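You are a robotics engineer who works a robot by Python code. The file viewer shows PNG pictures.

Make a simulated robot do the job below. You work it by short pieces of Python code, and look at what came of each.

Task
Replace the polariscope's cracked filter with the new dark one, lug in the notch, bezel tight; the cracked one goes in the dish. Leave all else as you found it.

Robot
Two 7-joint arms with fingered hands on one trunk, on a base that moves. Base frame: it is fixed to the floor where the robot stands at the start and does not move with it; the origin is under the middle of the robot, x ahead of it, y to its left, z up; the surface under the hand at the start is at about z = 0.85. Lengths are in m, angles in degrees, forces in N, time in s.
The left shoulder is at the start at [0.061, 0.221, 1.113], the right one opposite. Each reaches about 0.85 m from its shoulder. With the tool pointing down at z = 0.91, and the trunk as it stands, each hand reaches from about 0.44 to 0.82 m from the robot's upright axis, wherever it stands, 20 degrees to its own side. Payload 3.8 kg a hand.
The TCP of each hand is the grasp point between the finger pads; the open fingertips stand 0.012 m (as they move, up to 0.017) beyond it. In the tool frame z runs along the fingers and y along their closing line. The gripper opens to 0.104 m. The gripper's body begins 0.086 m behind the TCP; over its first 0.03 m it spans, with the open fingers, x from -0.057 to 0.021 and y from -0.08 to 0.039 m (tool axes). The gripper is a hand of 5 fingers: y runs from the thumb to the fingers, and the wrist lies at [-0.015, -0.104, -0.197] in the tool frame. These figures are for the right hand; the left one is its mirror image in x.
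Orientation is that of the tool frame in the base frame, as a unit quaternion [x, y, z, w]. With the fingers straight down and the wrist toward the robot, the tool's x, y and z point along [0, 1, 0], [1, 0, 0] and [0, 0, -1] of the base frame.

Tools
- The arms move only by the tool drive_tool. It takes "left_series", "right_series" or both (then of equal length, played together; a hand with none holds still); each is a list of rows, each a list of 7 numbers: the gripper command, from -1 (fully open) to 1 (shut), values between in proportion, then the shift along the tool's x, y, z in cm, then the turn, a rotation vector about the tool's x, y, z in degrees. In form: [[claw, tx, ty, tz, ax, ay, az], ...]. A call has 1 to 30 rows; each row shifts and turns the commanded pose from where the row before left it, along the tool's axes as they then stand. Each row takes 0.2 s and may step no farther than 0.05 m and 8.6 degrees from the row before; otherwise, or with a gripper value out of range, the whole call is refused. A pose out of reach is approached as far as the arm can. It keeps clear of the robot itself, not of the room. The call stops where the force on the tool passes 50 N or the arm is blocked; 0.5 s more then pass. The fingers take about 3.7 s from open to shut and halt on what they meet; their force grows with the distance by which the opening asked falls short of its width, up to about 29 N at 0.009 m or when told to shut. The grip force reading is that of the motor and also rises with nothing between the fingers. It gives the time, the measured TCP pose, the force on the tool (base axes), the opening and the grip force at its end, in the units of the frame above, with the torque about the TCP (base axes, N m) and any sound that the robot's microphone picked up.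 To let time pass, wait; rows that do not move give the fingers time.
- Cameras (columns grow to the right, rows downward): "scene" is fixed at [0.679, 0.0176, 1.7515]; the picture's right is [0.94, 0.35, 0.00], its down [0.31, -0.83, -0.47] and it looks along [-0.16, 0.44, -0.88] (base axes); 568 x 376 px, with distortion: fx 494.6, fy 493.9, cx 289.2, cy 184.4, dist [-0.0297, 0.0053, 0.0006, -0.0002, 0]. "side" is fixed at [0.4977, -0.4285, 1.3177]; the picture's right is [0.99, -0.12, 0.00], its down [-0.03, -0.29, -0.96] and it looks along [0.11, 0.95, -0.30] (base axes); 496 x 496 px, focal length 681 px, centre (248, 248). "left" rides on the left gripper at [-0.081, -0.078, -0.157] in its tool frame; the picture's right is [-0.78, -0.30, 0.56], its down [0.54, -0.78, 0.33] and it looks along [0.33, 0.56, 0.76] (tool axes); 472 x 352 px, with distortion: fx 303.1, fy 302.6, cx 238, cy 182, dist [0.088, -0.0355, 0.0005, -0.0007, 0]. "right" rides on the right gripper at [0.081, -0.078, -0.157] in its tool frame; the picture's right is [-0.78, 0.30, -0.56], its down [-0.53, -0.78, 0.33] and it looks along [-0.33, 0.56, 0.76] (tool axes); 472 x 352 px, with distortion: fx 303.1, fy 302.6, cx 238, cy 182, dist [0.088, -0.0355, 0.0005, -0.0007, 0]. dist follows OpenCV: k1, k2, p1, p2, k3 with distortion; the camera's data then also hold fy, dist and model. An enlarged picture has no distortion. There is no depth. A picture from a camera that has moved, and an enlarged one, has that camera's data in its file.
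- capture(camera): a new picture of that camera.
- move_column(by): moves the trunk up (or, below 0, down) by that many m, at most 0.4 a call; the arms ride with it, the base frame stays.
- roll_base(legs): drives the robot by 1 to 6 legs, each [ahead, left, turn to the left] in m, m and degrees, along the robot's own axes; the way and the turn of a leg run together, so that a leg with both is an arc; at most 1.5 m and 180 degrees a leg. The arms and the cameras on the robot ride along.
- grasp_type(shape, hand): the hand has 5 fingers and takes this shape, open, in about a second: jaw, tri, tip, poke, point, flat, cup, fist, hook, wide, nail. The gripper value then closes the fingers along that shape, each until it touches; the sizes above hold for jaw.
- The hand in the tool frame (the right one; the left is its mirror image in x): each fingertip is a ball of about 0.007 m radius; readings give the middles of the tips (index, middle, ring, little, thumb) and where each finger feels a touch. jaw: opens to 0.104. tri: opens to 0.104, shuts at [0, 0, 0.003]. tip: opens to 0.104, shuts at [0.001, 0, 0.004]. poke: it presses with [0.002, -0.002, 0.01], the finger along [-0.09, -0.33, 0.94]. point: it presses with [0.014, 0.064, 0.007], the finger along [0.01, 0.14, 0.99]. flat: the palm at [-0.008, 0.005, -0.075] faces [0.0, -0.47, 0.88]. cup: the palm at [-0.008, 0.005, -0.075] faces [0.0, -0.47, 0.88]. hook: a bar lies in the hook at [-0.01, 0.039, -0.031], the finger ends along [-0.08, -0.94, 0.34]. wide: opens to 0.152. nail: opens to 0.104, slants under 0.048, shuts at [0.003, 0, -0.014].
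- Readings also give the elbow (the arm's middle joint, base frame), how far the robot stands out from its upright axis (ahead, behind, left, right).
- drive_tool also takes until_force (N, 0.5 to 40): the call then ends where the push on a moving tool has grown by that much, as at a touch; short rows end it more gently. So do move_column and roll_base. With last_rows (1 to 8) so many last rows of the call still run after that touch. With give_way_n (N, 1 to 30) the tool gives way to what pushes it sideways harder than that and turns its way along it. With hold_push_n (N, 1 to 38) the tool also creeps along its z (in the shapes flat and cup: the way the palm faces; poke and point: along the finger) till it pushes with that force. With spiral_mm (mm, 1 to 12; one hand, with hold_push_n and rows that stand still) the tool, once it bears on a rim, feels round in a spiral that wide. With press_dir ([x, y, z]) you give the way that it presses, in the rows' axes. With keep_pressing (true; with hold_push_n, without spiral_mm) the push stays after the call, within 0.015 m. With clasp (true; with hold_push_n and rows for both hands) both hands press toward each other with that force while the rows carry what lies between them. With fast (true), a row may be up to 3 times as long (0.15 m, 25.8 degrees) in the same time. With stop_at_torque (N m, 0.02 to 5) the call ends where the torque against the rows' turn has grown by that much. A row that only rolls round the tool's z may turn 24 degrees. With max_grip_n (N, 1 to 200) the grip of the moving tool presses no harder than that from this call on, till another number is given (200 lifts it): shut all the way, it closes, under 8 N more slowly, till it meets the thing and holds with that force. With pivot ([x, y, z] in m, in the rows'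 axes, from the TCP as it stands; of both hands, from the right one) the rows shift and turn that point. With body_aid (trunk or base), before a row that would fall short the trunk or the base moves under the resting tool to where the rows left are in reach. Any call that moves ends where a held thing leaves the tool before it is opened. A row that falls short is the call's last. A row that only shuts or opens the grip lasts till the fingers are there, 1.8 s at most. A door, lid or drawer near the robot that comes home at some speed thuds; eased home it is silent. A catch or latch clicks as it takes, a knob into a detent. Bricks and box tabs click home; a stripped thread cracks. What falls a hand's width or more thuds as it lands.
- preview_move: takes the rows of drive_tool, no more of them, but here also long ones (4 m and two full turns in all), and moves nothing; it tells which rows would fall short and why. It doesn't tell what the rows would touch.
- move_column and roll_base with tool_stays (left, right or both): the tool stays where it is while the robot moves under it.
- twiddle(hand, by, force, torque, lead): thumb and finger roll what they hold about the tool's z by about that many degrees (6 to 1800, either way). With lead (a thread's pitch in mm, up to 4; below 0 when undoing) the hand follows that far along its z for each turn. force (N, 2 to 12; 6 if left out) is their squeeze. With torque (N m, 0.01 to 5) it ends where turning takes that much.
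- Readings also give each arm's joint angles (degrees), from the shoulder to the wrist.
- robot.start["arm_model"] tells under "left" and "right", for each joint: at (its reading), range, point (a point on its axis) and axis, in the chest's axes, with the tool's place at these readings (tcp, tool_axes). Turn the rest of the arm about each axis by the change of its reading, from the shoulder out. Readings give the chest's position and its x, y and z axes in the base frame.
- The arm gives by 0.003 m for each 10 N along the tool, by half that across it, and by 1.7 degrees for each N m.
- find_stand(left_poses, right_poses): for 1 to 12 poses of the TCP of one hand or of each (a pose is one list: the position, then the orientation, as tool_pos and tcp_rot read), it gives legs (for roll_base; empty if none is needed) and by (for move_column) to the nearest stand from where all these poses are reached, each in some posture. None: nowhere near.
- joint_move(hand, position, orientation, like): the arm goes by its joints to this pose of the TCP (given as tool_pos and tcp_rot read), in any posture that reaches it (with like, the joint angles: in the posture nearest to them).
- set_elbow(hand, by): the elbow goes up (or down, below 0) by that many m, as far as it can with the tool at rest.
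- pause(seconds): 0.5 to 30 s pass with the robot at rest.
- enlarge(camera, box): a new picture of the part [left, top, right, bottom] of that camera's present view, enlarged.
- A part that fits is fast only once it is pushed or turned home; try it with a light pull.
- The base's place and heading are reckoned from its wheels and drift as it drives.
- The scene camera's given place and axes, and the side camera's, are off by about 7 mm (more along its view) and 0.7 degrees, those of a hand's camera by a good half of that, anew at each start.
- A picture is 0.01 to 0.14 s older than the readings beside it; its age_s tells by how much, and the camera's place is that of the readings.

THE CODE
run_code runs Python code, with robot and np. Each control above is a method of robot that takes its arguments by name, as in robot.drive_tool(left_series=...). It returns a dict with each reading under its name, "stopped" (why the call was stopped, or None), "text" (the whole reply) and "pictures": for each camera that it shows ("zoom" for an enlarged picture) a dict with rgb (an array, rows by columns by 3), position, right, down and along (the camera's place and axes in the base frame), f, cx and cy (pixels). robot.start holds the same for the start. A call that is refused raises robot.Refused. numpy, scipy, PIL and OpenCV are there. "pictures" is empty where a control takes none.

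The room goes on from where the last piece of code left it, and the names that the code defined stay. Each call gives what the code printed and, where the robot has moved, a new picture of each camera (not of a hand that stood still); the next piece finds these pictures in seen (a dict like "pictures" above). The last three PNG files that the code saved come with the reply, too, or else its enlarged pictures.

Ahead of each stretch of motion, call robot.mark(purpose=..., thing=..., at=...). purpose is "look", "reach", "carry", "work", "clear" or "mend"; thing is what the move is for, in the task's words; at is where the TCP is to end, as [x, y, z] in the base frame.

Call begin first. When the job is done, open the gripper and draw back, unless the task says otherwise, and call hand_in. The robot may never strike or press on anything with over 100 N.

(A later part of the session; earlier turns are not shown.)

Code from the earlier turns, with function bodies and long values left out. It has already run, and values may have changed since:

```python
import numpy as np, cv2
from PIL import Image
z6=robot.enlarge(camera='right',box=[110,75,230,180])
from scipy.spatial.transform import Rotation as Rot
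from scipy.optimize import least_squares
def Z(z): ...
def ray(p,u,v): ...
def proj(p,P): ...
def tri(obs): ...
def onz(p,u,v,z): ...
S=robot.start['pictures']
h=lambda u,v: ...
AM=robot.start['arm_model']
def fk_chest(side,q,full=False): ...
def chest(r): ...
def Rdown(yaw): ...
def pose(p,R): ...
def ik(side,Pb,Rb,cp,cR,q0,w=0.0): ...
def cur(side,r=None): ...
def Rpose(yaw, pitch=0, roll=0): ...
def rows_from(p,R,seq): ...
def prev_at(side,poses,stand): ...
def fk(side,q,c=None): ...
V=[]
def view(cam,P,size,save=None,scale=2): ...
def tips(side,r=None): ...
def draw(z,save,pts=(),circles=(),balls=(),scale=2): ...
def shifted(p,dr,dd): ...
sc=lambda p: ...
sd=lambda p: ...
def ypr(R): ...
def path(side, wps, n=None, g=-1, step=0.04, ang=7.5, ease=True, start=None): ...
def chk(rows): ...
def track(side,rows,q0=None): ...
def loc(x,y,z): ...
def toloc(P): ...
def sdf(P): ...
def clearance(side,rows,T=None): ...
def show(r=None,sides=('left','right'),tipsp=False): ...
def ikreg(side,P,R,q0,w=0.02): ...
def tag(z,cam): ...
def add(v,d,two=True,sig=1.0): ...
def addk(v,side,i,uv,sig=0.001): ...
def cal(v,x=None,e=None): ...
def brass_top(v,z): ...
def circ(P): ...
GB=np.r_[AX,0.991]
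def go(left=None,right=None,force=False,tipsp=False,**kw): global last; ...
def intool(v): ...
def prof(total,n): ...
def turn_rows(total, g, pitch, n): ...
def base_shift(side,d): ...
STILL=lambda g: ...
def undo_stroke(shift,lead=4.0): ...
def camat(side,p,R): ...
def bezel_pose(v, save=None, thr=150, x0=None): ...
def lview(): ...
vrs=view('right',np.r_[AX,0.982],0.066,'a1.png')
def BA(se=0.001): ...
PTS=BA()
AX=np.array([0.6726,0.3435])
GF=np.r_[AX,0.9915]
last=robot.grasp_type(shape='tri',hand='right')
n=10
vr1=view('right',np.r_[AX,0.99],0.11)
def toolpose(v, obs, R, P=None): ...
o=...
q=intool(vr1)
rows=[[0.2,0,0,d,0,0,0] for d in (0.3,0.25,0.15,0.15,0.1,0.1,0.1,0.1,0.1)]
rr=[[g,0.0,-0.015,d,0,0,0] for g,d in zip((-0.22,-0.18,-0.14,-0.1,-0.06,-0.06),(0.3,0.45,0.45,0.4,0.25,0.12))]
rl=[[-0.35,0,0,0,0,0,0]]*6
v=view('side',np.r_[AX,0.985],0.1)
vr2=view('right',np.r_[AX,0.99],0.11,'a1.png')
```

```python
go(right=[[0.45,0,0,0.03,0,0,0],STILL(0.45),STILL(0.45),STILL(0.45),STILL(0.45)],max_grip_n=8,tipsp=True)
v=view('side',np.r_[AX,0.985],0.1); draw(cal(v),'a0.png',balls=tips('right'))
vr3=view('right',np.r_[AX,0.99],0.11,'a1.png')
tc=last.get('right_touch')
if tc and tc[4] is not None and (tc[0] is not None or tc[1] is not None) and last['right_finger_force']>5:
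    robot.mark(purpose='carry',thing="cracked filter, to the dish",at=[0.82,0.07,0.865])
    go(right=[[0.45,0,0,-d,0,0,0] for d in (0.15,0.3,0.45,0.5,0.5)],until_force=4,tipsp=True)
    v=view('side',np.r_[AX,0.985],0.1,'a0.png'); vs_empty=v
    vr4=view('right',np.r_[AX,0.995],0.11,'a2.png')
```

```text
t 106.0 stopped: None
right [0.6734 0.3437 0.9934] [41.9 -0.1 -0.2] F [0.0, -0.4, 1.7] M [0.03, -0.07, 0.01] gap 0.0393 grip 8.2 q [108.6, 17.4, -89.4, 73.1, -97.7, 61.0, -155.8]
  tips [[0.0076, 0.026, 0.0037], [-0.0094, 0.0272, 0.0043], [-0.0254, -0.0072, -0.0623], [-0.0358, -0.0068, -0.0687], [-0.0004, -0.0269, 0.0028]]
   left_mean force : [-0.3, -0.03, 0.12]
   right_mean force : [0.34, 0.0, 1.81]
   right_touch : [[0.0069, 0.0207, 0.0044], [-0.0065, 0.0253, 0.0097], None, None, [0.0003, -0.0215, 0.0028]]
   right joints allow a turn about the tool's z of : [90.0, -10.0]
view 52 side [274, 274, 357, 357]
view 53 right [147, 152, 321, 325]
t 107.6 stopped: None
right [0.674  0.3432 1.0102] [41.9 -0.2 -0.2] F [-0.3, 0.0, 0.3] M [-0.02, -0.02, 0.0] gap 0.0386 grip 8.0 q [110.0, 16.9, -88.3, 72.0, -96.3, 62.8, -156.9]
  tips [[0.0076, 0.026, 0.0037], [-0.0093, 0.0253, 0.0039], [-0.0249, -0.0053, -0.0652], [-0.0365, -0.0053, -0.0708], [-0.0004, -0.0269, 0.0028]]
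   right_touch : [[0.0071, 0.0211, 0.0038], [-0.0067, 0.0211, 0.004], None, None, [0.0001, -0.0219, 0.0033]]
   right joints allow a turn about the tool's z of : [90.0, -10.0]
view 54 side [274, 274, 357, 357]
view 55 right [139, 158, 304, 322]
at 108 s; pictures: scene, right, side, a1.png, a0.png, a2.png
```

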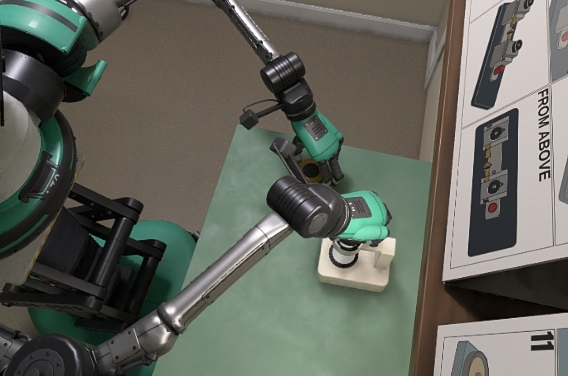

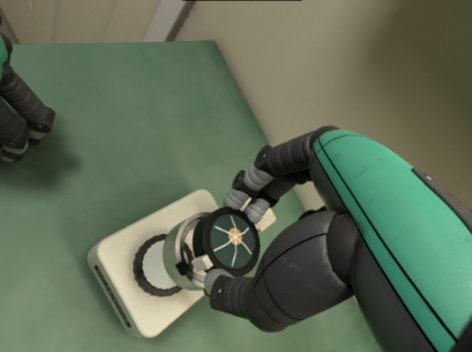

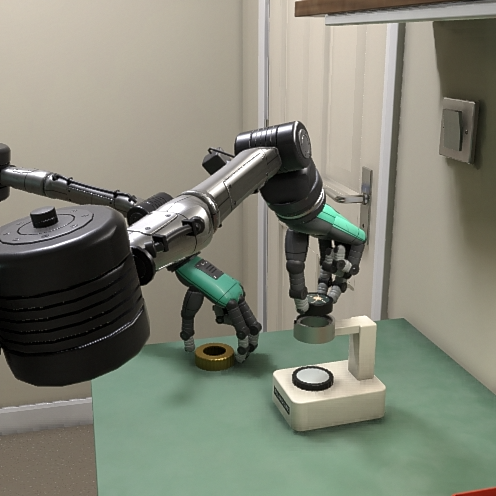

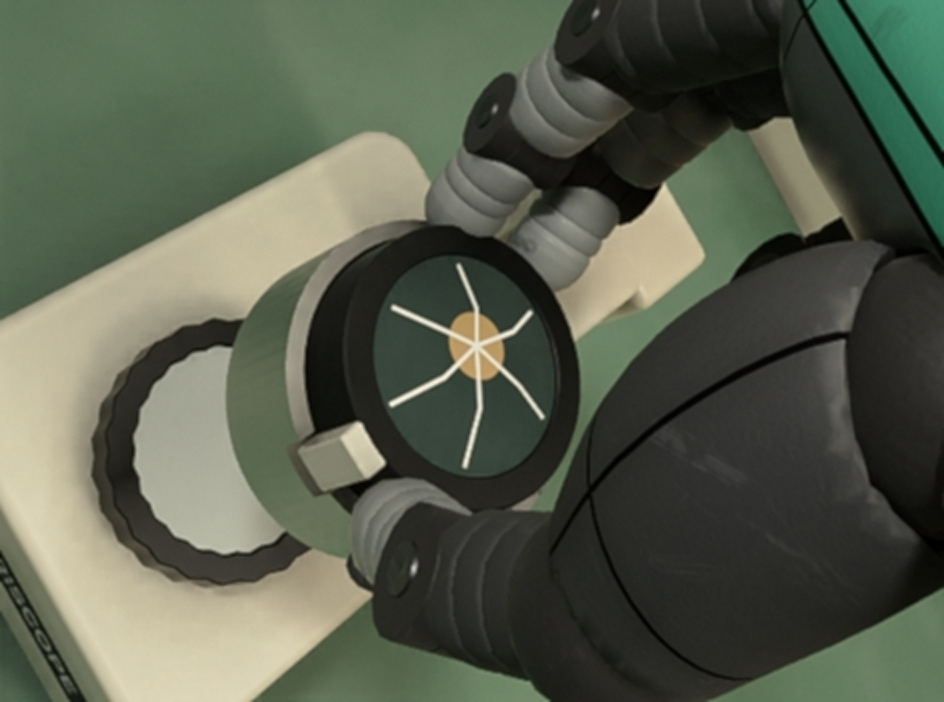

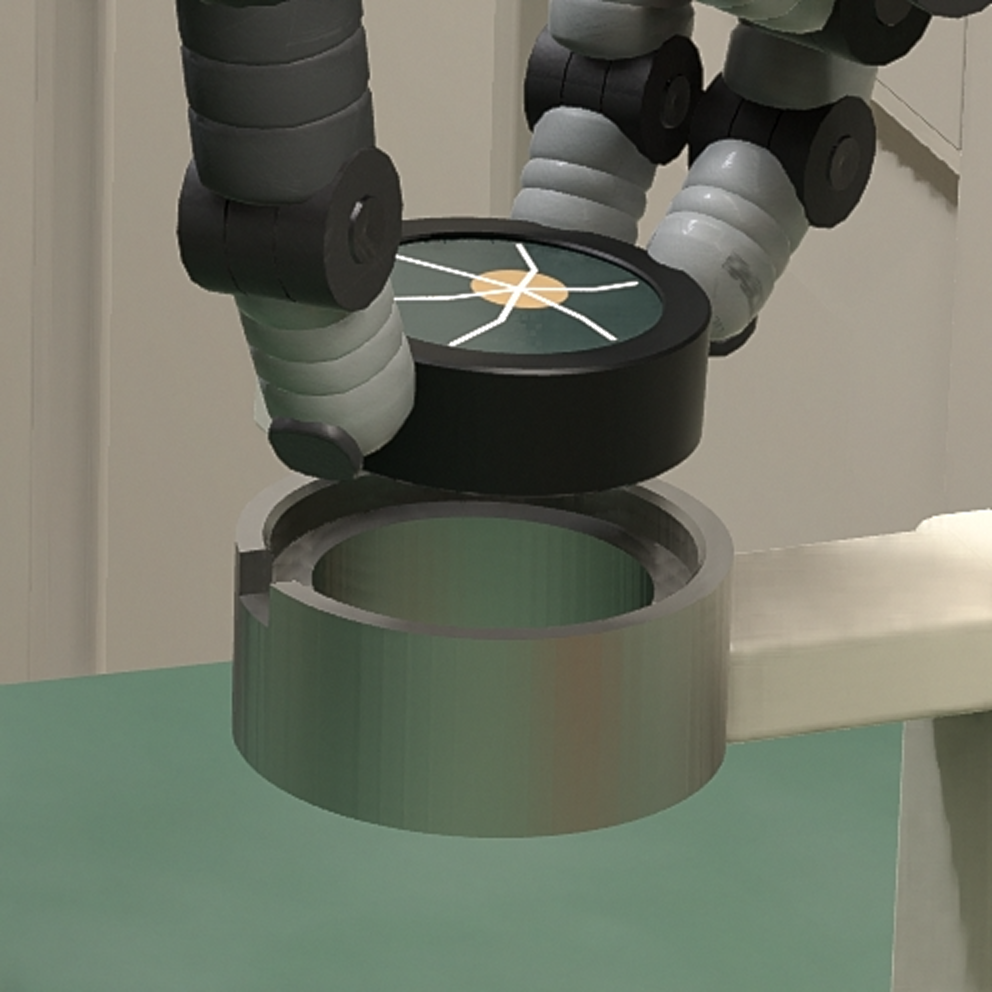

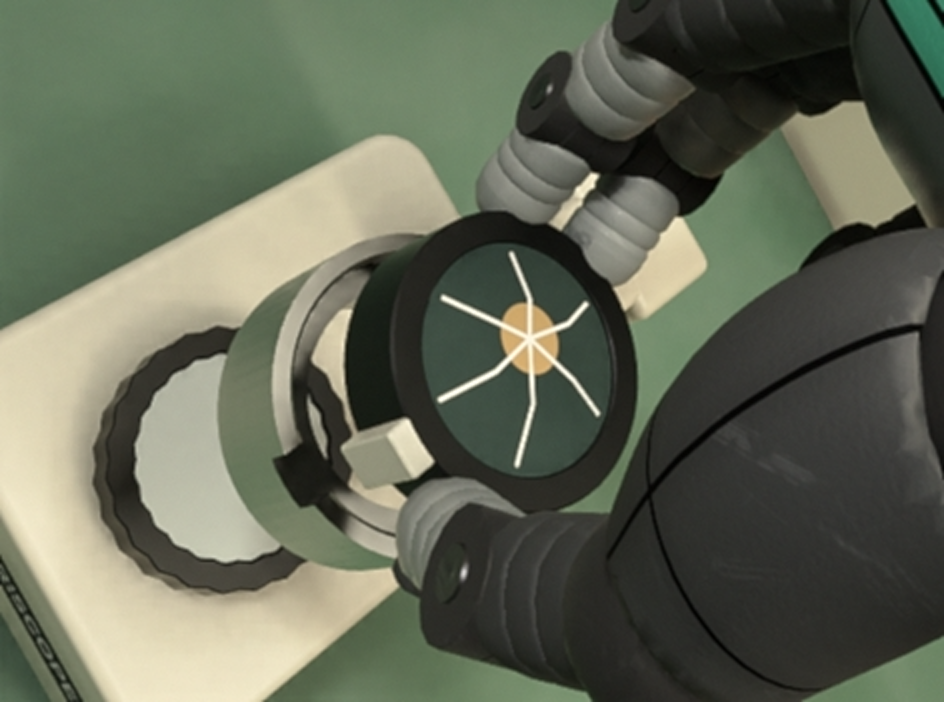

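```python
def full(v):
    q=dict(S[v['cam']]); q['cam']=v['cam']
    for k in ('position','right','down','along'): q[k]=v[k]
    return cal(q)
Z6=cal(tag(z6,'right'))
print(tri([(Z6,91,175),(full(vrs),269,275)]))
for zz in (0.868,0.872):
    print([onz(Z6,u,v,zz)[:2] for u,v in [(178,41),(368,160),(376,175),(333,298),(318,305),(97,183),(91,168),(158,43)]])
print('floor',[onz(Z6,u,v,0.853)[:2] for u,v in [(165,66),(352,180)]])
print('left',[onz(full(V[23]),u,v,0.87)[:2] for u,v in [(216,39),(273,11),(208,110)]])
DISH=np.array([0.823,0.069,0.868]); D=np.array([0.572,-0.050,0.873])
for yd in (10,20,30):
    rr=path('right',[([0.72,0.24,1.0],(34,0,0)),(DISH+[-0.005,0.01,0.04],(yd,0,0))],g=0.45,n=14)
    seq=[(DISH,yd),(DISH+[0,0,0.05],yd),(D+[0.1,0.05,0.06],yd),(D+[0,0,0.04],25),(D,30),(D,35),(D,40),(D,45),(D,50),(D,55),(D,60)]
    ex=rows_from(DISH+[-0.005,0.01,0.04],Rdown(yd),[(0,p,Rdown(y)) for p,y in seq])
    print(yd,robot.preview_move(right_series=rr+ex)['text'].split('\n')[0])
ex=rows_from(*cur('right'),[(0,GF+[0,0,0.015],Rdown(y)) for y in (20,0,-20,-30,-40,-45,-50,-55,-60,-65,-70)])
print(robot.preview_move(right_series=ex)['text'].split('\n')[0])
```

```text
(array([0.7847, 0.1293, 0.8444]), [2.8, 2.8])
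[array([0.8698, 0.1327]), array([0.8818, 0.0179]), array([0.8763, 0.0101]), array([0.7913, 0.0014]), array([0.7826, 0.0067]), array([0.7708, 0.1243]), array([0.7759, 0.1302]), array([0.8608, 0.1396])]
[array([0.8663, 0.1325]), array([0.8781, 0.0188]), array([0.8727, 0.011 ]), array([0.7885, 0.0024]), array([0.7799, 0.0077]), array([0.7682, 0.1241]), array([0.7732, 0.1299]), array([0.8574, 0.1393])]
floor [array([0.8639, 0.1314]), array([0.8761, 0.0176])]
left [array([0.8899, 0.0196]), array([0.7871, 0.006 ]), array([0.8671, 0.1516])]
10 right hand would fall short: row 20, 21, 22, 23, 24, 25 (row 20: joint 7 at its end (1 is at the shoulder); short by 0.001 m and 5.0 degrees; another posture of the arm reaches the last pose; with body_aid the robot looks for a place from which the rows are in reach)
20 right hand would fall short: row 15, 16, 20, 21, 22, 23, 24, 25 (row 15: joint 7 at its end (1 is at the shoulder); short by 0.023 m and 0.0 degrees; another posture of the arm reaches the last pose; with body_aid the robot looks for a place from which the rows are in reach)
30 right hand would fall short: row 10, 11, 12, 13, 14, 15, 16, 17, 20, 21, 22, 23, 24, 25 (row 10: joint 7 at its end (1 is at the shoulder); short by 0.007 m and 0.0 degrees; another posture of the arm reaches the last pose; with body_aid the robot looks for a place from which the rows are in reach)
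right hand would fall short: row 9, 10, 11 (row 9: joint 2 at its end (1 is at the shoulder); short by 0.001 m and 5.0 degrees; no clear posture reaches the last pose from here; it does with the base 0.1 m ahead and 0.0 to the left; it does with the tool turned by [27.0, -13.0, 0.0] degrees about the base axes; with body_aid the robot looks for a place from which the rows are in reach)
at 108 s; pictures: scene, side
```

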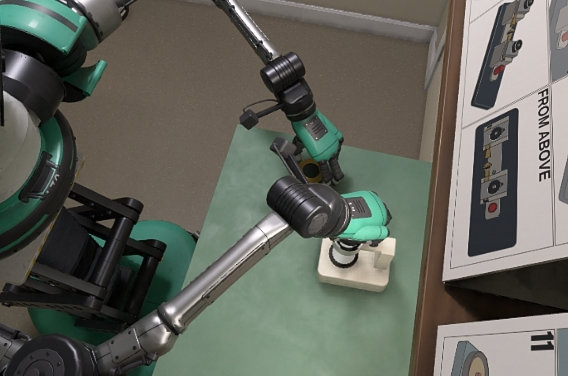

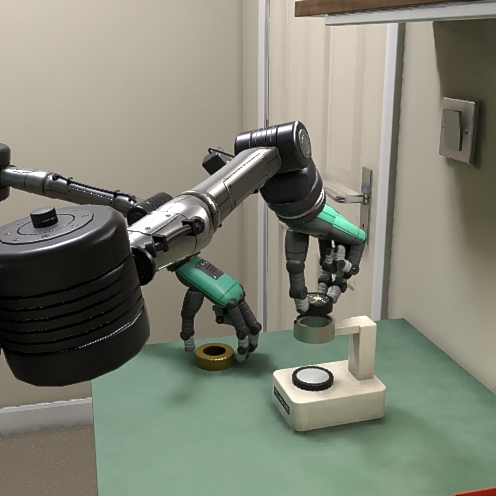

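```python
DISH=np.array([0.825,0.072,0.868])
rr=path('right',[([0.695,0.27,1.012],(34,0,0)),([0.80,0.11,0.95],(12,0,0)),(DISH+[-0.003,0.004,0.04],(7,0,0))],g=0.45,n=15)
print(chk(rr)); print(clearance('right',rr).min(1))
go(right=rr,tipsp=True)
vd=view('right',DISH,0.2,'a0.png')
```

```text
(15, np.float64(2.89), np.float64(3.13))
[  6.  95.  39.  29. 107.]
t 111.1 stopped: None
right [0.8217 0.0759 0.9065] [7.1 0.  0.3] F [0.1, 0.5, -0.9] M [0.04, 0.0, -0.03] gap 0.0386 grip 8.0 q [100.5, 32.0, -92.4, 54.5, -104.6, 54.3, -152.2]
  tips [[0.0076, 0.026, 0.0037], [-0.0093, 0.0253, 0.0039], [-0.0249, -0.0053, -0.0652], [-0.0365, -0.0053, -0.0708], [-0.0004, -0.0269, 0.0028]]
   right_touch : [[0.0072, 0.0209, 0.0042], [-0.0068, 0.0208, 0.0041], None, None, [-0.0001, -0.0201, 0.0031]]
   right joints allow a turn about the tool's z of : [60.0, -10.0]
view 56 right [75, 112, 347, 352]
at 111 s; pictures: scene, right, side, a0.png
```

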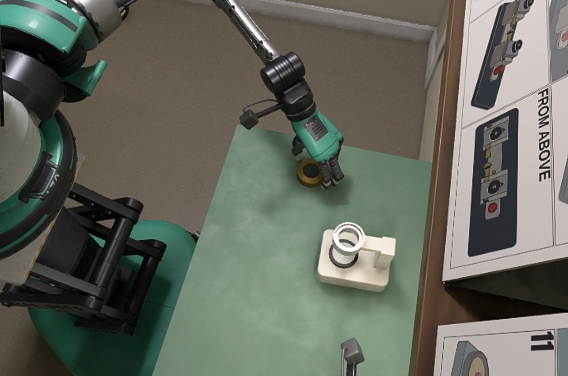

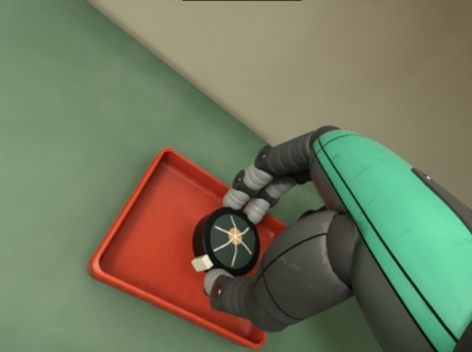

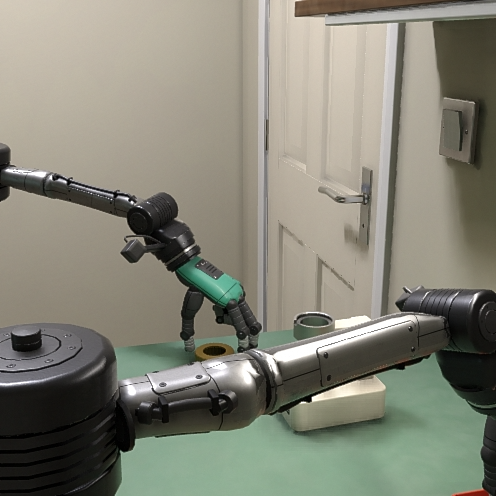

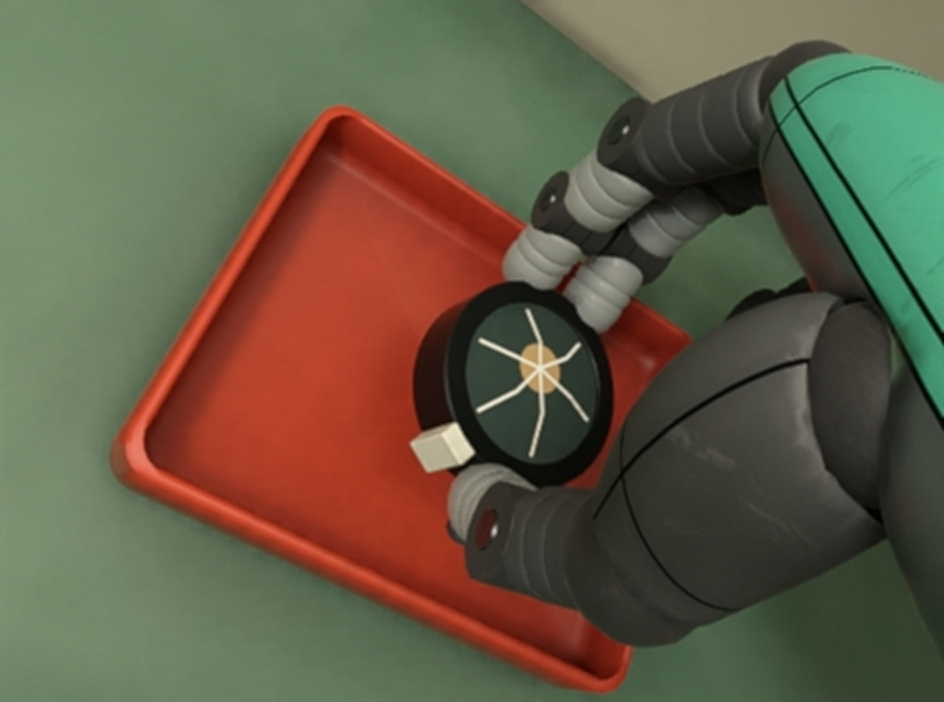

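```python
q=intool(vd); pr=cur('right')[0]
print(tri([(cal(vd),*h(338,110)),(Z6,166,41)]),tri([(cal(vd),*h(140,445)),(Z6,95,177)]),tri([(cal(vd),*h(608,683)),(Z6,325,302)]))
for zz in (0.862,0.866,0.87):
    print(zz,[onz(q,*h(u,v),0.9075-zz)[:2] for u,v in [(362,123),(505,225),(680,340),(160,469),(590,675),(150,420),(320,132)]])
vce=view('scene',np.r_[AX,0.98],0.07); draw(cal(vce),'a1.png',pts=[PTS['n1'],PTS['n2']],circles=[(np.r_[AX,0.982],0.026),(np.r_[AX,0.982],0.023)])
vbl=view('left',cur('left')[0],0.13,'a2.png')
```

```text
(array([0.896 , 0.1408, 0.8316]), [1.2, 1.2]) (array([0.7832, 0.1286, 0.8516]), [1.4, 1.4]) (array([0.7948, 0.0012, 0.8561]), [0.1, 0.1])
0.862 [array([0.0524, 0.0606]), array([0.0042, 0.0588]), array([-0.063 ,  0.0593]), array([ 0.0535, -0.0371]), array([-0.0611, -0.0374]), array([ 0.0601, -0.0295]), array([0.0605, 0.0512])]
0.866 [array([0.053 , 0.0579]), array([0.0057, 0.0562]), array([-0.0601,  0.0566]), array([ 0.054 , -0.0378]), array([-0.0582, -0.0381]), array([ 0.0605, -0.0303]), array([0.0609, 0.0487])]
0.87 [array([0.0536, 0.0552]), array([0.0073, 0.0535]), array([-0.0572,  0.0539]), array([ 0.0546, -0.0386]), array([-0.0554, -0.0389]), array([ 0.061 , -0.0312]), array([0.0613, 0.0462])]
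view 57 scene [322, 208, 384, 271]
view 58 left [133, 134, 343, 343]
at 111 s; pictures: a1.png, a2.png
```

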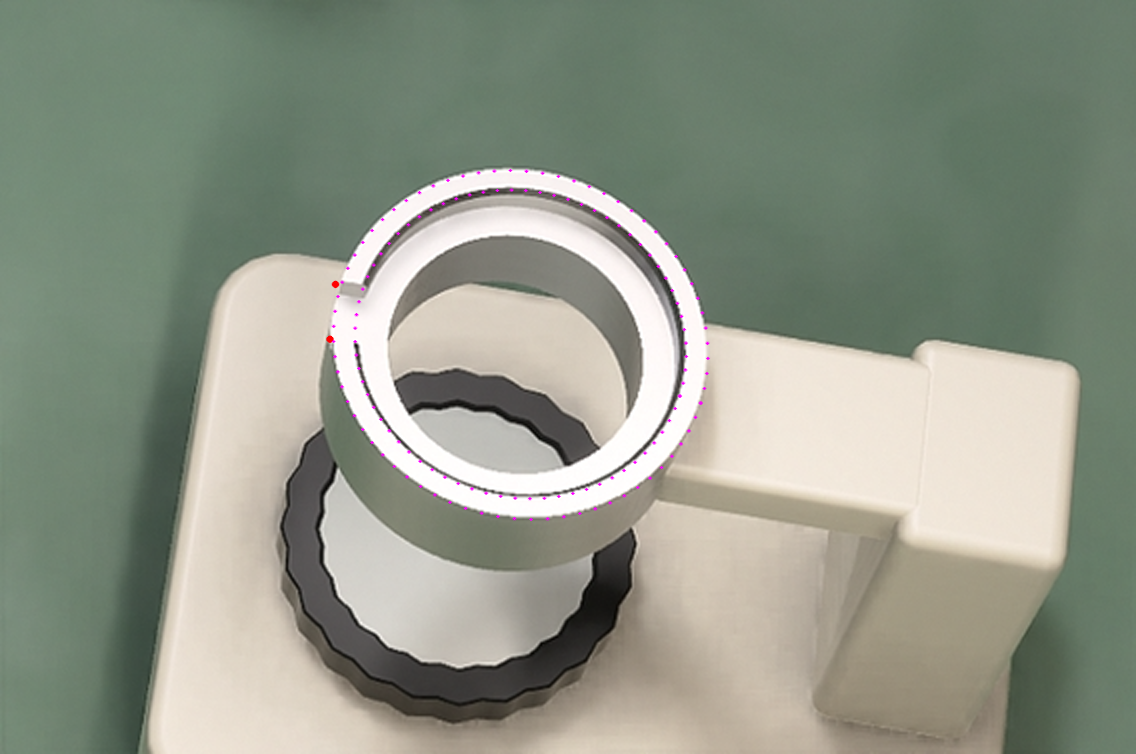

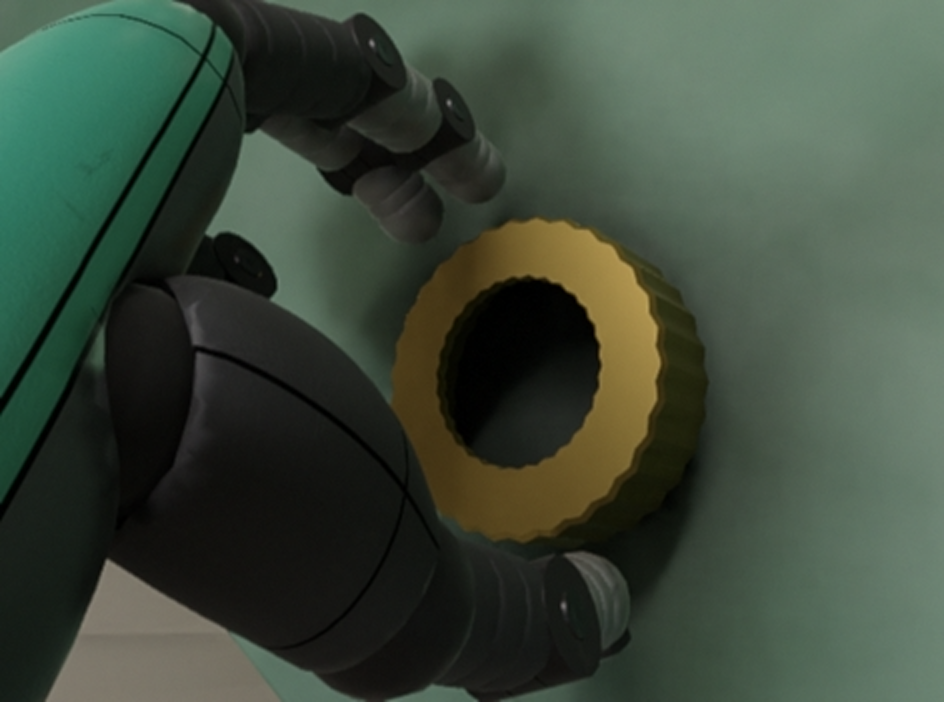

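```python
robot.mark(purpose='carry',thing="cracked filter, into the dish",at=[0.829,0.077,0.868])
rows=[[0.45,0,0.25,0.5,0,0,0],[0.45,0,0.3,0.6,0,0,0],[0.45,0,0.18,0.6,0,0,0]]+[[0.45,0,0,d,0,0,0] for d in (0.6,0.5,0.4,0.3,0.2,0.15,0.15,0.15,0.1,0.1,0.1)]
go(right=rows,until_force=2.5,tipsp=True)
vd2=view('right',cur('right')[0],0.18,'a0.png')
```

```text
t 114.2 stopped: stopped in row 12 (right hand): the force on the tool changed by as much as was asked; the commanded pose now lies on the row's line, as far along as the tool got
right [0.8305 0.0764 0.8683] [7.1 0.  0.2] F [0.1, -0.3, 0.2] M [0.0, -0.02, -0.01] gap 0.0385 grip 7.6 q [96.8, 29.3, -92.8, 49.6, -104.9, 50.2, -153.5]
  tips [[0.0076, 0.026, 0.0037], [-0.0093, 0.0253, 0.0039], [-0.0249, -0.0053, -0.0652], [-0.0365, -0.0053, -0.0708], [-0.0004, -0.0269, 0.0028]]
   right_touch : [[0.0072, 0.0211, 0.0039], [-0.0064, 0.0213, 0.0036], None, None, [0.0003, -0.0221, 0.0029]]
   right joints allow a turn about the tool's z of : [50.0, -10.0]
   stopped in row 12 (right hand) : the force on the tool changed by as much as was asked; the commanded pose now lies on the row's line, as far along as the tool got
view 59 right [95, 95, 378, 352]
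at 114 s; pictures: scene, right, side, a0.png
```

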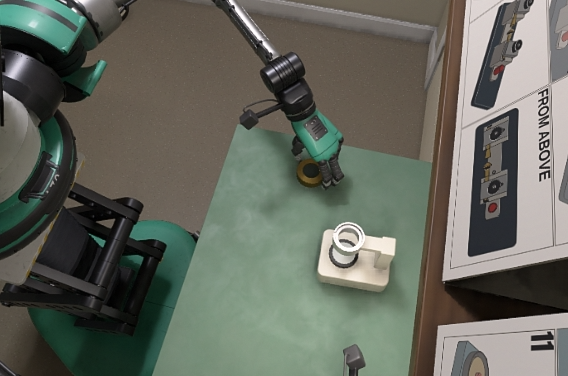

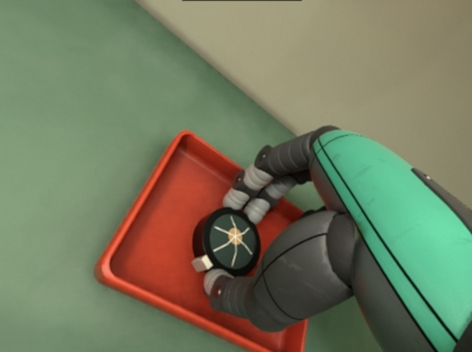

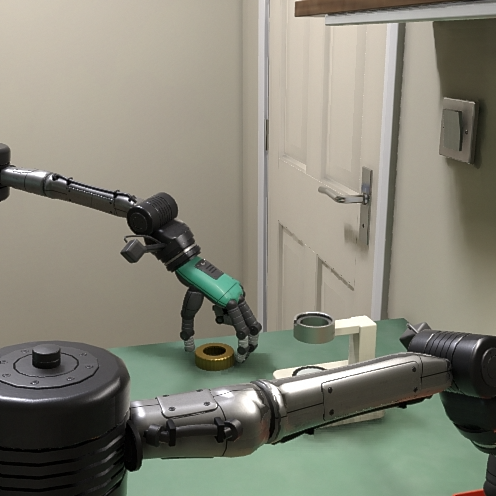

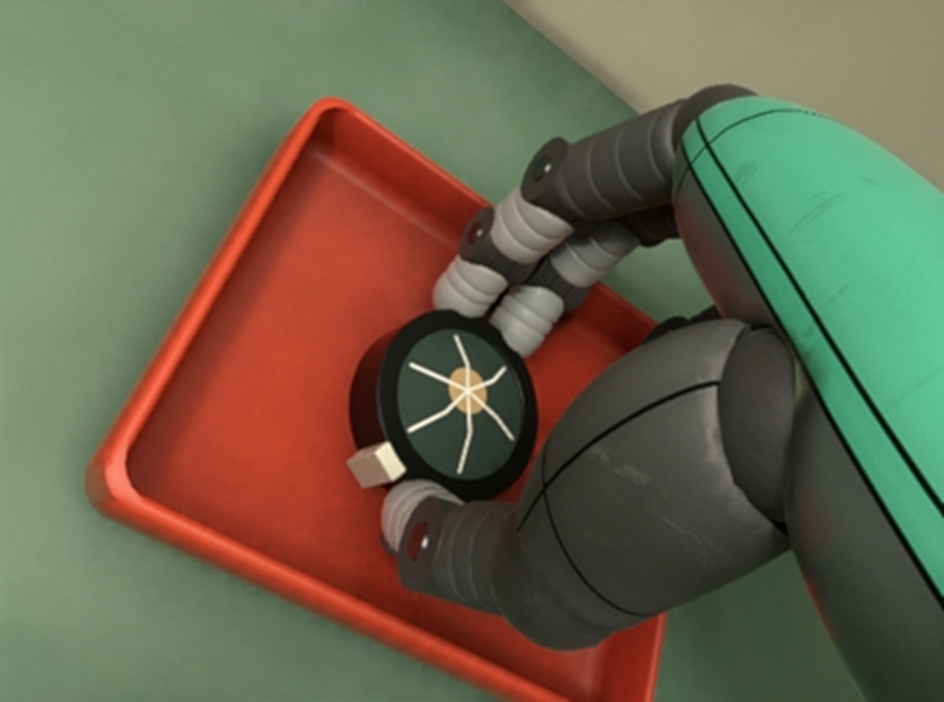

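```python
pr=cur('right')[0]
robot.mark(purpose='clear',thing="cracked filter, in the dish",at=[float(x) for x in pr+[0,0,0.035]])
go(right=[STILL(0.06),[0.06,0,0,-0.5,0,0,0],[0.06,0,0,-1.2,0,0,0],[0.06,0,-0.2,-1.6,0,0,0]])
vd3=view('right',pr,0.18,'a0.png')
D=np.array([0.575,-0.049,0.873])
robot.mark(purpose='reach',thing="new dark filter",at=[float(x) for x in D])
n=14
rr=path('right',[([0.72,0.02,0.93],(15,0,0)),(D+[0.003,0.002,0.04],(28,0,0))],g=list(np.linspace(0.03,-0.22,n)),n=n)
go(right=rr,tipsp=True)
vn=view('right',D,0.09,'a1.png')
```

```text
t 116.3 stopped: None
right [0.8272 0.0762 0.8996] [7.1 0.1 0.2] F [-0.5, -0.7, 1.0] M [-0.01, 0.03, 0.01] gap 0.0483 grip 0.1 q [99.7, 30.7, -92.1, 52.0, -104.5, 53.5, -153.2]
   right joints allow a turn about the tool's z of : [50.0, -10.0]
view 60 right [88, 118, 338, 352]
t 119.7 stopped: None
right [ 0.578  -0.0462  0.9145] [28.2 -0.4 -0.2] F [-0.2, -0.8, -0.9] M [-0.02, 0.03, 0.0] gap 0.0631 grip 0.1 q [98.9, 89.3, -88.8, 118.4, -96.2, 53.7, -170.1]
  tips [[0.0095, 0.0379, 0.0037], [-0.0075, 0.0379, 0.0044], [-0.0256, -0.0073, -0.0546], [-0.036, -0.0087, -0.062], [0.0002, -0.0399, 0.0022]]
   right joints allow a turn about the tool's z of : [340.0, 0.0]
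view 61 right [141, 191, 264, 315]
at 120 s; pictures: scene, right, side, a0.png, a1.png
```

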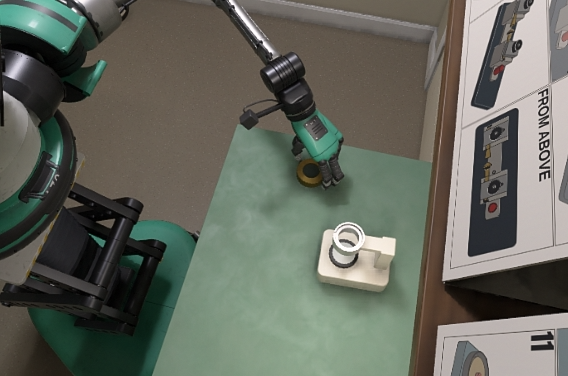

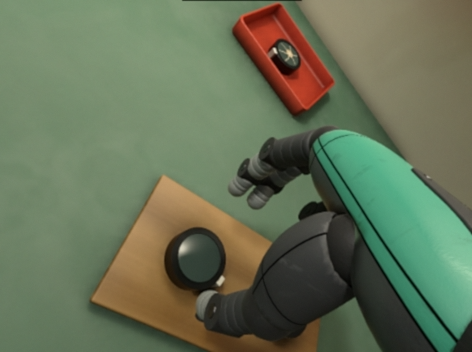

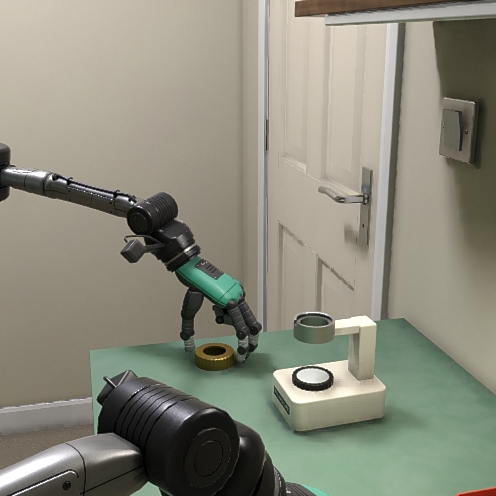

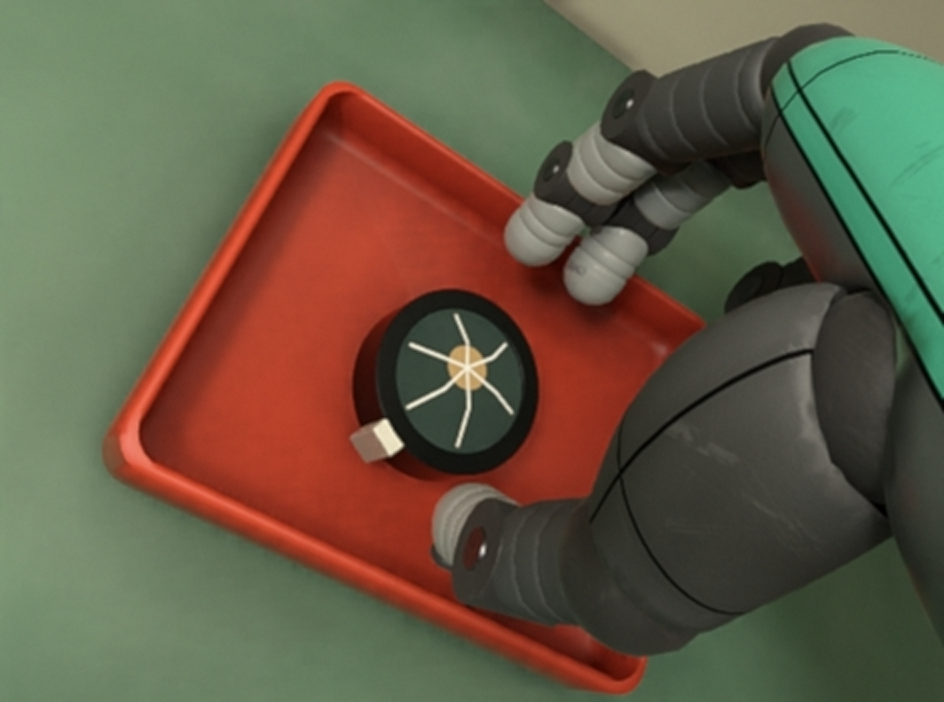

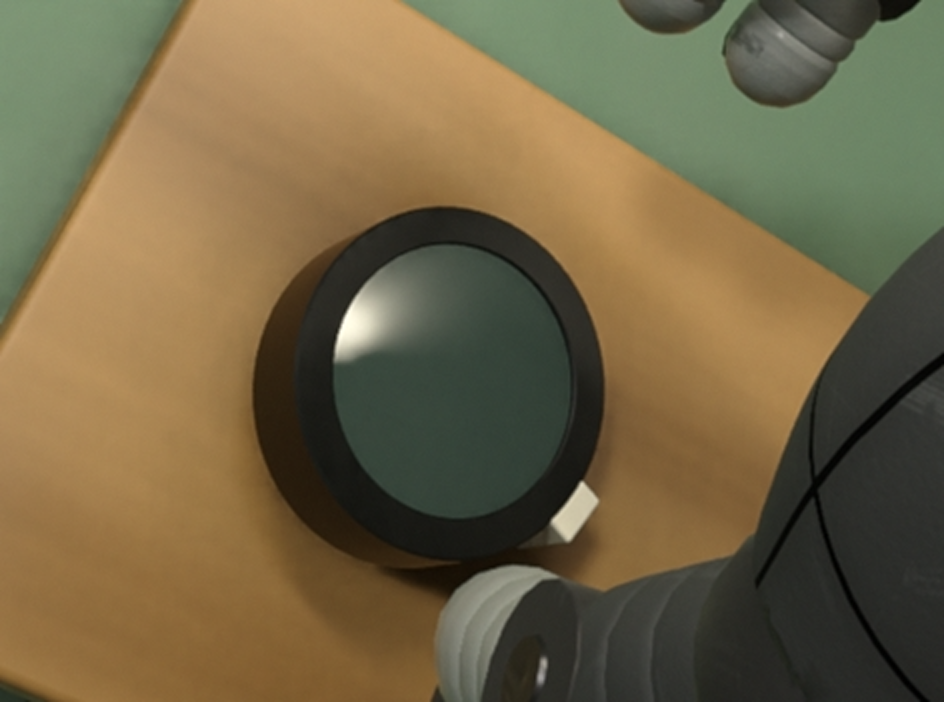

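```python
from scipy.ndimage import map_coordinates, gaussian_filter
def edgefit(views,parts,x0,free=(0,1,2),iters=4,win=(8,5,3,3),save=None):
    # x = centre xyz, tilt rx, ry ; parts: per view list of (radius, dz, a0, a1) arcs
    x=np.array(x0,float)
    def pts(x,r,dz,a):
        Rm=Rot.from_rotvec([x[3],x[4],0]).as_matrix(); return x[:3]+np.c_[r*np.cos(a),r*np.sin(a),dz+0*a]@Rm.T
    ims=[np.sqrt(gaussian_filter(v['rgb'].astype(float),(0.7,0.7,0))) for v in views]
    for it in range(iters):
        E=[]
        for v,im,ps_ in zip(views,ims,parts):
            for r,dz,a0,a1 in ps_:
                a=np.radians(np.arange(a0,a1,3.0)); uv=proj(v,pts(x,r,dz,a)); t=proj(v,pts(x,r,dz,a+0.01))-uv
                nn=np.c_[t[:,1],-t[:,0]]; nn/=np.linalg.norm(nn,axis=1)[:,None]
                s=np.arange(-win[it],win[it]+0.01,0.25); G=uv[:,None]+nn[:,None]*s[None,:,None]
                I=np.stack([map_coordinates(im[...,c],[G[...,1],G[...,0]],order=3,mode='nearest') for c in range(3)],-1)
                g=np.linalg.norm(np.gradient(I,axis=1),axis=2); k=g.argmax(1)
                E.append((v,r,dz,a,G[np.arange(len(a)),k],nn))
        def f(y):
            xx=x.copy(); xx[list(free)]=y
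            return np.concatenate([((proj(v,pts(xx,r,dz,a))-e)*nn).sum(1) for v,r,dz,a,e,nn in E])
        res=least_squares(f,x[list(free)],loss='soft_l1',f_scale=0.5,x_scale=np.array([.001,.001,.001,.02,.02])[list(free)]); x[list(free)]=res.x
    if save:
        outs=[]
        for v in views:
            im=cv2.resize(v['rgb'],None,fx=2,fy=2,interpolation=cv2.INTER_CUBIC).copy()
            for v_,r,dz,a,e,nn in E:
                if v_ is v:
                    for k in proj(v,pts(x,r,dz,a)): cv2.circle(im,tuple(np.round((k+0.25)*2).astype(int).tolist()),1,(255,0,255),-1)
            outs.append(im)
        H=max(o.shape[0] for o in outs); Image.fromarray(np.hstack([np.pad(o,((0,H-o.shape[0]),(0,0),(0,0))) for o in outs])).save(save)
    return x,float(np.median(np.abs(res.fun)))
q=intool(vn)
for zz in (0.04,0.045):
    print(zz,circ(np.array([onz(q,*h(u,v),zz)[:2] for u,v in [(445,206),(605,390),(455,559),(297,380),(345,250),(560,265)]])))
c=circ(np.array([onz(q,*h(u,v),0.043)[:2] for u,v in [(445,206),(605,390),(455,559),(297,380),(345,250),(560,265)]]))
xn,e=edgefit([q],[[(0.022,0,45,205),(0.022,0.014,-90,20),(0.017,0,-110,20)]],[c[0],c[1],0.043,0,0],save='a0.png'); print('new',xn,e)
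lg=np.mean([onz(q,*h(u,v),xn[2]) for u,v in [(582,481),(599,501),(569,543),(551,524)]],0)-xn[:3]
lb=Rdown(28.1)@lg; print('lug',np.linalg.norm(lg),np.degrees(np.arctan2(lg[1],lg[0])),np.degrees(np.arctan2(lb[1],lb[0])))
q2=intool(vr2)
xo,e=edgefit([q2],[[(0.022,0,45,205),(0.017,0,-110,20)]],[0.0015,0,0.001,0,0],save='a1.png'); print('old before grip',xo,e)
q2=intool(vd)
xo,e=edgefit([q2],[[(0.022,0,130,200),(0.022,0.014,-40,20),(0.017,0,-110,20)]],[0.0005,0,0.001,0,0]); print('old held',xo,e)
```

```text
0.04 [ 0.0026 -0.0039  0.0211]
0.045 [ 0.0006 -0.0021  0.0217]
new [-0.0004 -0.0012  0.0479  0.      0.    ] 0.25410228043362787
lug 0.023770308404290126 -159.99671999286969 -81.90328000713033
old before grip [-0.0003  0.0029  0.0053  0.      0.    ] 0.2281685891283745
old held [-0.0021  0.002   0.0091  0.      0.    ] 1.7581972381659559
at 120 s; pictures: a0.png, a1.png
```

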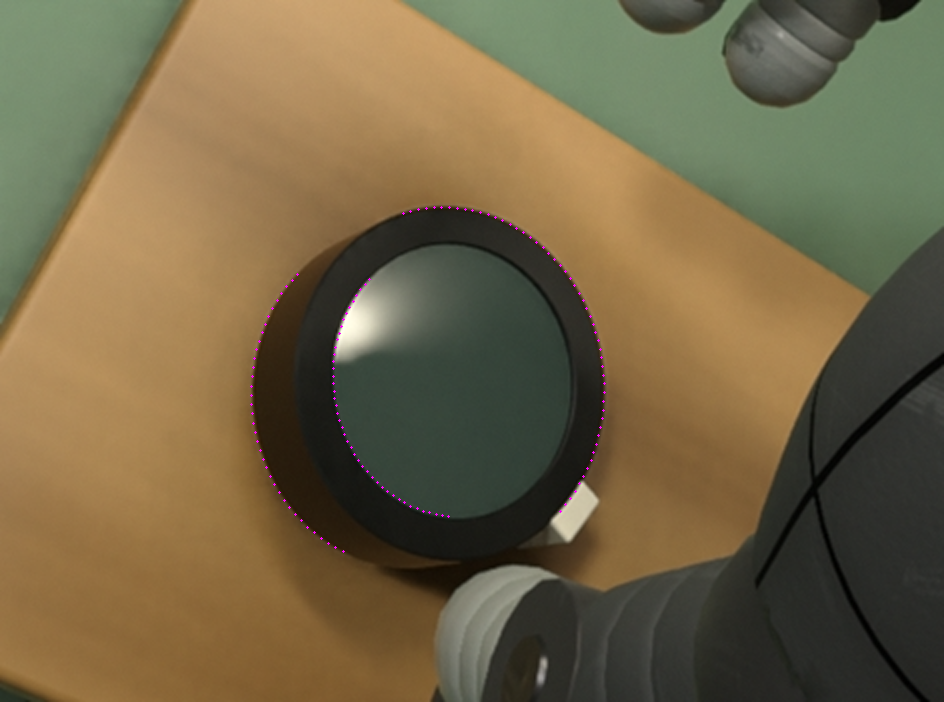

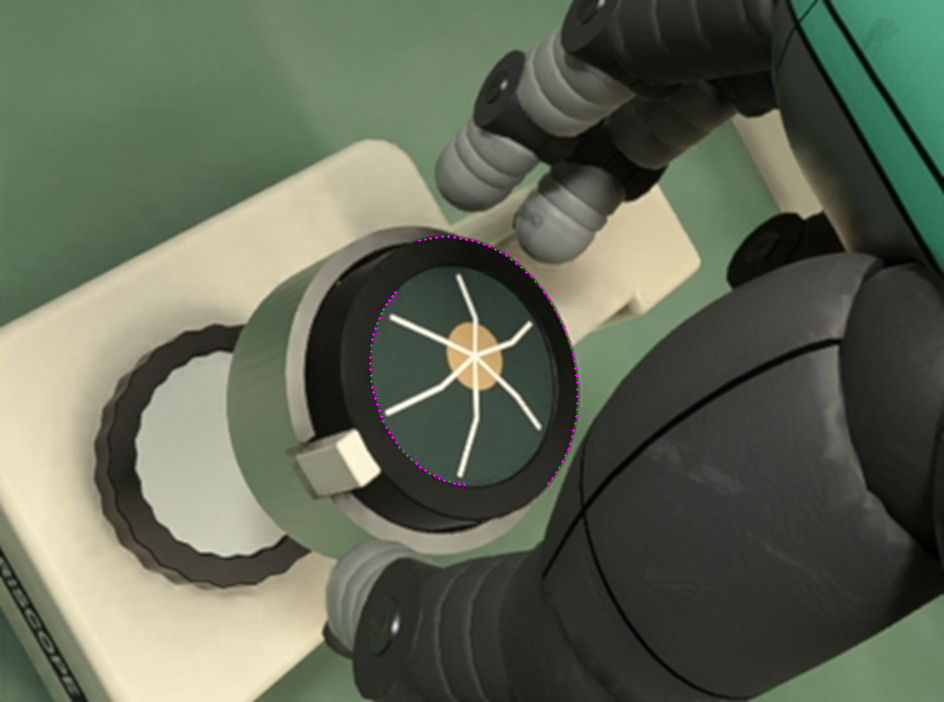

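```python
pr,Rr=cur('right'); DG=pr+Rr@np.array([-0.0003,-0.0037,0.0418]); print(DG)
c=chest(last)
sv=AM['right']['range']; AM['right']['range']=sv[:4]+[[-400,400],sv[5],[-400,400]]
for q0 in ([98,89,-88,118,-96,50,-170.],[160,75,-147,118,-96,35,-170.],[20,75,-10,118,-96,65,-170.],[20,55,-10,118,-96,80,-170.],[20,35,-10,118,-96,95,-170.]):
    qq,e=ikreg('right',DG,Rdown(30),np.array(q0)); print(qq.round(1),round(e,2),fk('right',qq)[2][3])
AM['right']['range']=sv
ys=list(range(28,40))
print(robot.preview_move(right_series=rows_from(pr,Rr,[(0,DG,Rdown(y)) for y in ys]))['text'].split('\n')[0])
rr=path('right',[(DG+[0.02,0.1,0.1],(10,0,0)),(GF+[0,0,0.015],(-50,0,0))],n=15)
ys=list(range(-51,-63,-1))
print(robot.preview_move(right_series=rr+rows_from(GF+[0,0,0.015],Rdown(-50),[(0,GF+[0,0,0.015],Rdown(y)) for y in ys]))['text'].split('\n')[0])
fw=np.array([np.cos(np.radians(7.2)),np.sin(np.radians(7.2)),0]); lf=np.array([-fw[1],fw[0],0])
for a,l,t in [(0,0,0),(0,0.04,0),(0,0.06,0),(0.01,0.05,0),(0,0.08,0)]:
    c0=chest(last); c=(c0[0]+a*fw+l*lf,c0[1])
    qq,e=ikreg('right',GF+[0,0,0.015],Rdown(-60),np.array([110,-10,-88,35,-120,90,-110.])); 
    ql1,e1=ikreg('left',GB,Rdown(-90),np.array([100,16,-72,45,110,-85,-61.])); ql2,e2=ikreg('left',GB+[0,0,0.02],Rdown(78),np.array([110,-6,-94,40,67,-113,116.]))
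    print(a,l,qq.round(0),round(e,1),'|',ql1.round(0),round(e1,1),'|',ql2.round(0),round(e2,1))
c=chest(last)
```

```text
[ 0.5747 -0.0485  0.8727]
[  94.3   89.5  -91.6  117.5  -97.9   46.5 -172.8] 0.0 [ 0.2087 -0.2773  1.1098]
[ 148.9   89.  -146.5  117.5  -97.5   45.8 -172.7] 0.0 [ 0.2092 -0.2772  1.1134]
[   8.1   78.     0.5  117.5 -104.1   57.1 -175.5] 0.01 [ 0.2034 -0.2719  1.0526]
[  10.7   62.4    5.9  117.5 -112.3   70.6 -180.4] 0.01 [ 0.2034 -0.2462  0.9816]
[  13.9   49.5    9.8  117.5 -119.5   81.2 -185.7] 0.01 [ 0.2095 -0.2104  0.9305]
every row is in reach
every row is in reach
0 0 [ 110.  -22.  -90.   23. -119.  107.  -76.] 7.9 | [101.  13. -72.  39. 111. -89. -69.] 0.0 | [ 112.   -2.  -93.   47.   67. -112.  112.] 0.0
0 0.04 [ 110.  -14.  -88.   34. -120.  111.  -74.] 0.0 | [102.   6. -72.  34. 110. -88. -68.] 0.0 | [ 112.  -13.  -94.   33.   67. -111.  109.] 0.0
0 0.06 [ 109.   -8.  -88.   42. -120.  112.  -72.] 0.0 | [103.   3. -72.  30. 110. -87. -68.] 0.0 | [ 112.  -22.  -95.   18.   66. -109.  103.] 0.1
0.01 0.05 [ 109.   -8.  -87.   44. -120.  113.  -70.] 0.0 | [101.   9. -72.  40. 110. -86. -64.] 0.0 | [ 112.  -13.  -93.   36.   67. -112.  111.] 0.0
0 0.08 [ 109.   -3.  -88.   48. -120.  113.  -71.] 0.0 | [104.  -2. -72.  23. 110. -87. -70.] 0.0 | [ 111.  -22.  -90.   20.   62. -109.  106.] 7.3
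at 120 s; pictures: scene, side
```

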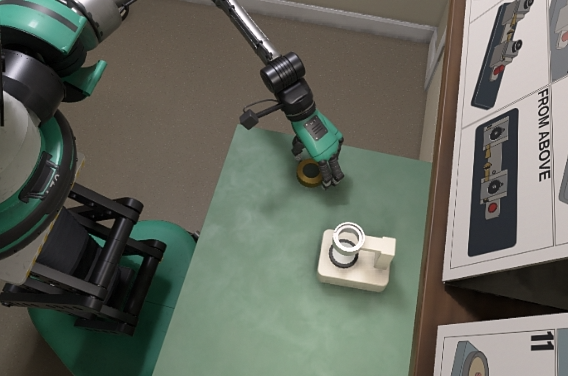

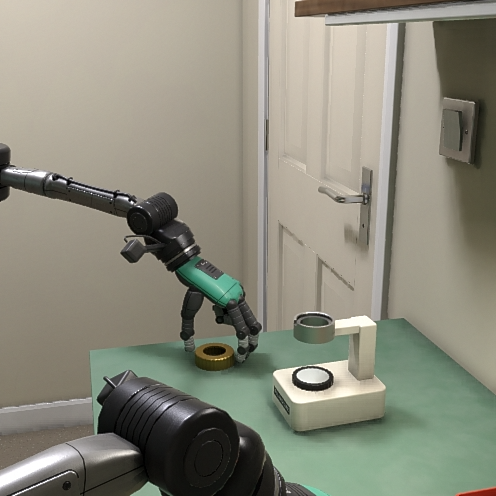

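```python
def tipyaw(tx):
    T=np.array(eval(tx.split('\n')[-1].split(': ')[-1])); d=(T[0]+T[1])/2-T[4]; return round(np.degrees(np.arctan2(d[1],d[0])),1)
for y in (30,32,34,38):
    tx=robot.preview_move(right_series=rows_from(pr,Rr,[(0,DG,Rdown(y))]))['text']; print(y,tx.split('\n')[0][:130],tipyaw(tx))
tx=robot.preview_move(right_series=rows_from(pr,Rr,[(0,DG,Rdown(y)) for y in range(28,40)]))['text']; print(tipyaw(tx))
for a,l in [(0,0),(0.01,0.045)]:
    G=GF+[0,0,0.015]-a*fw-l*lf
    for y in (-57,-60,-63,-68):
        rr=path('right',[(DG+[0.02,0.1,0.1],(10,0,0)),(G,(y,0,0))],n=18)
        tx=robot.preview_move(right_series=rr)['text']; print(a,l,y,tx.split('\n')[0][:130],tipyaw(tx))
```

```text
30 every row is in reach 30.3
32 right hand would fall short: row 1 (row 1: joint 7 at its end (1 is at the shoulder); short by 0.018 m and 2.0 degrees; another po 32.7
34 right hand would fall short: row 1 (row 1: joint 7 at its end (1 is at the shoulder); short by 0.027 m and 4.0 degrees; another po 34.5
38 right hand would fall short: row 1 (row 1: joint 7 at its end (1 is at the shoulder); short by 0.031 m and 8.0 degrees; another po 38.0
39.5
0 0 -57 right hand would fall short: row 18 (row 18: joint 2 at its end (1 is at the shoulder); short by 0.003 m and 1.0 degrees; the last -57.0
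0 0 -60 right hand would fall short: row 18 (row 18: joint 2 at its end (1 is at the shoulder); short by 0.007 m and 2.0 degrees; no clear -60.0
0 0 -63 right hand would fall short: row 18 (row 18: joint 2 at its end (1 is at the shoulder); short by 0.011 m and 3.0 degrees; no clear -62.4
0 0 -68 right hand would fall short: row 17, 18 (row 17: joint 2 at its end (1 is at the shoulder); short by 0.005 m and 1.0 degrees; no c -68.2
0.01 0.045 -57 every row is in reach -56.8
0.01 0.045 -60 every row is in reach -59.5
0.01 0.045 -63 every row is in reach -62.8
0.01 0.045 -68 every row is in reach -67.5
at 120 s; pictures: scene, side
```

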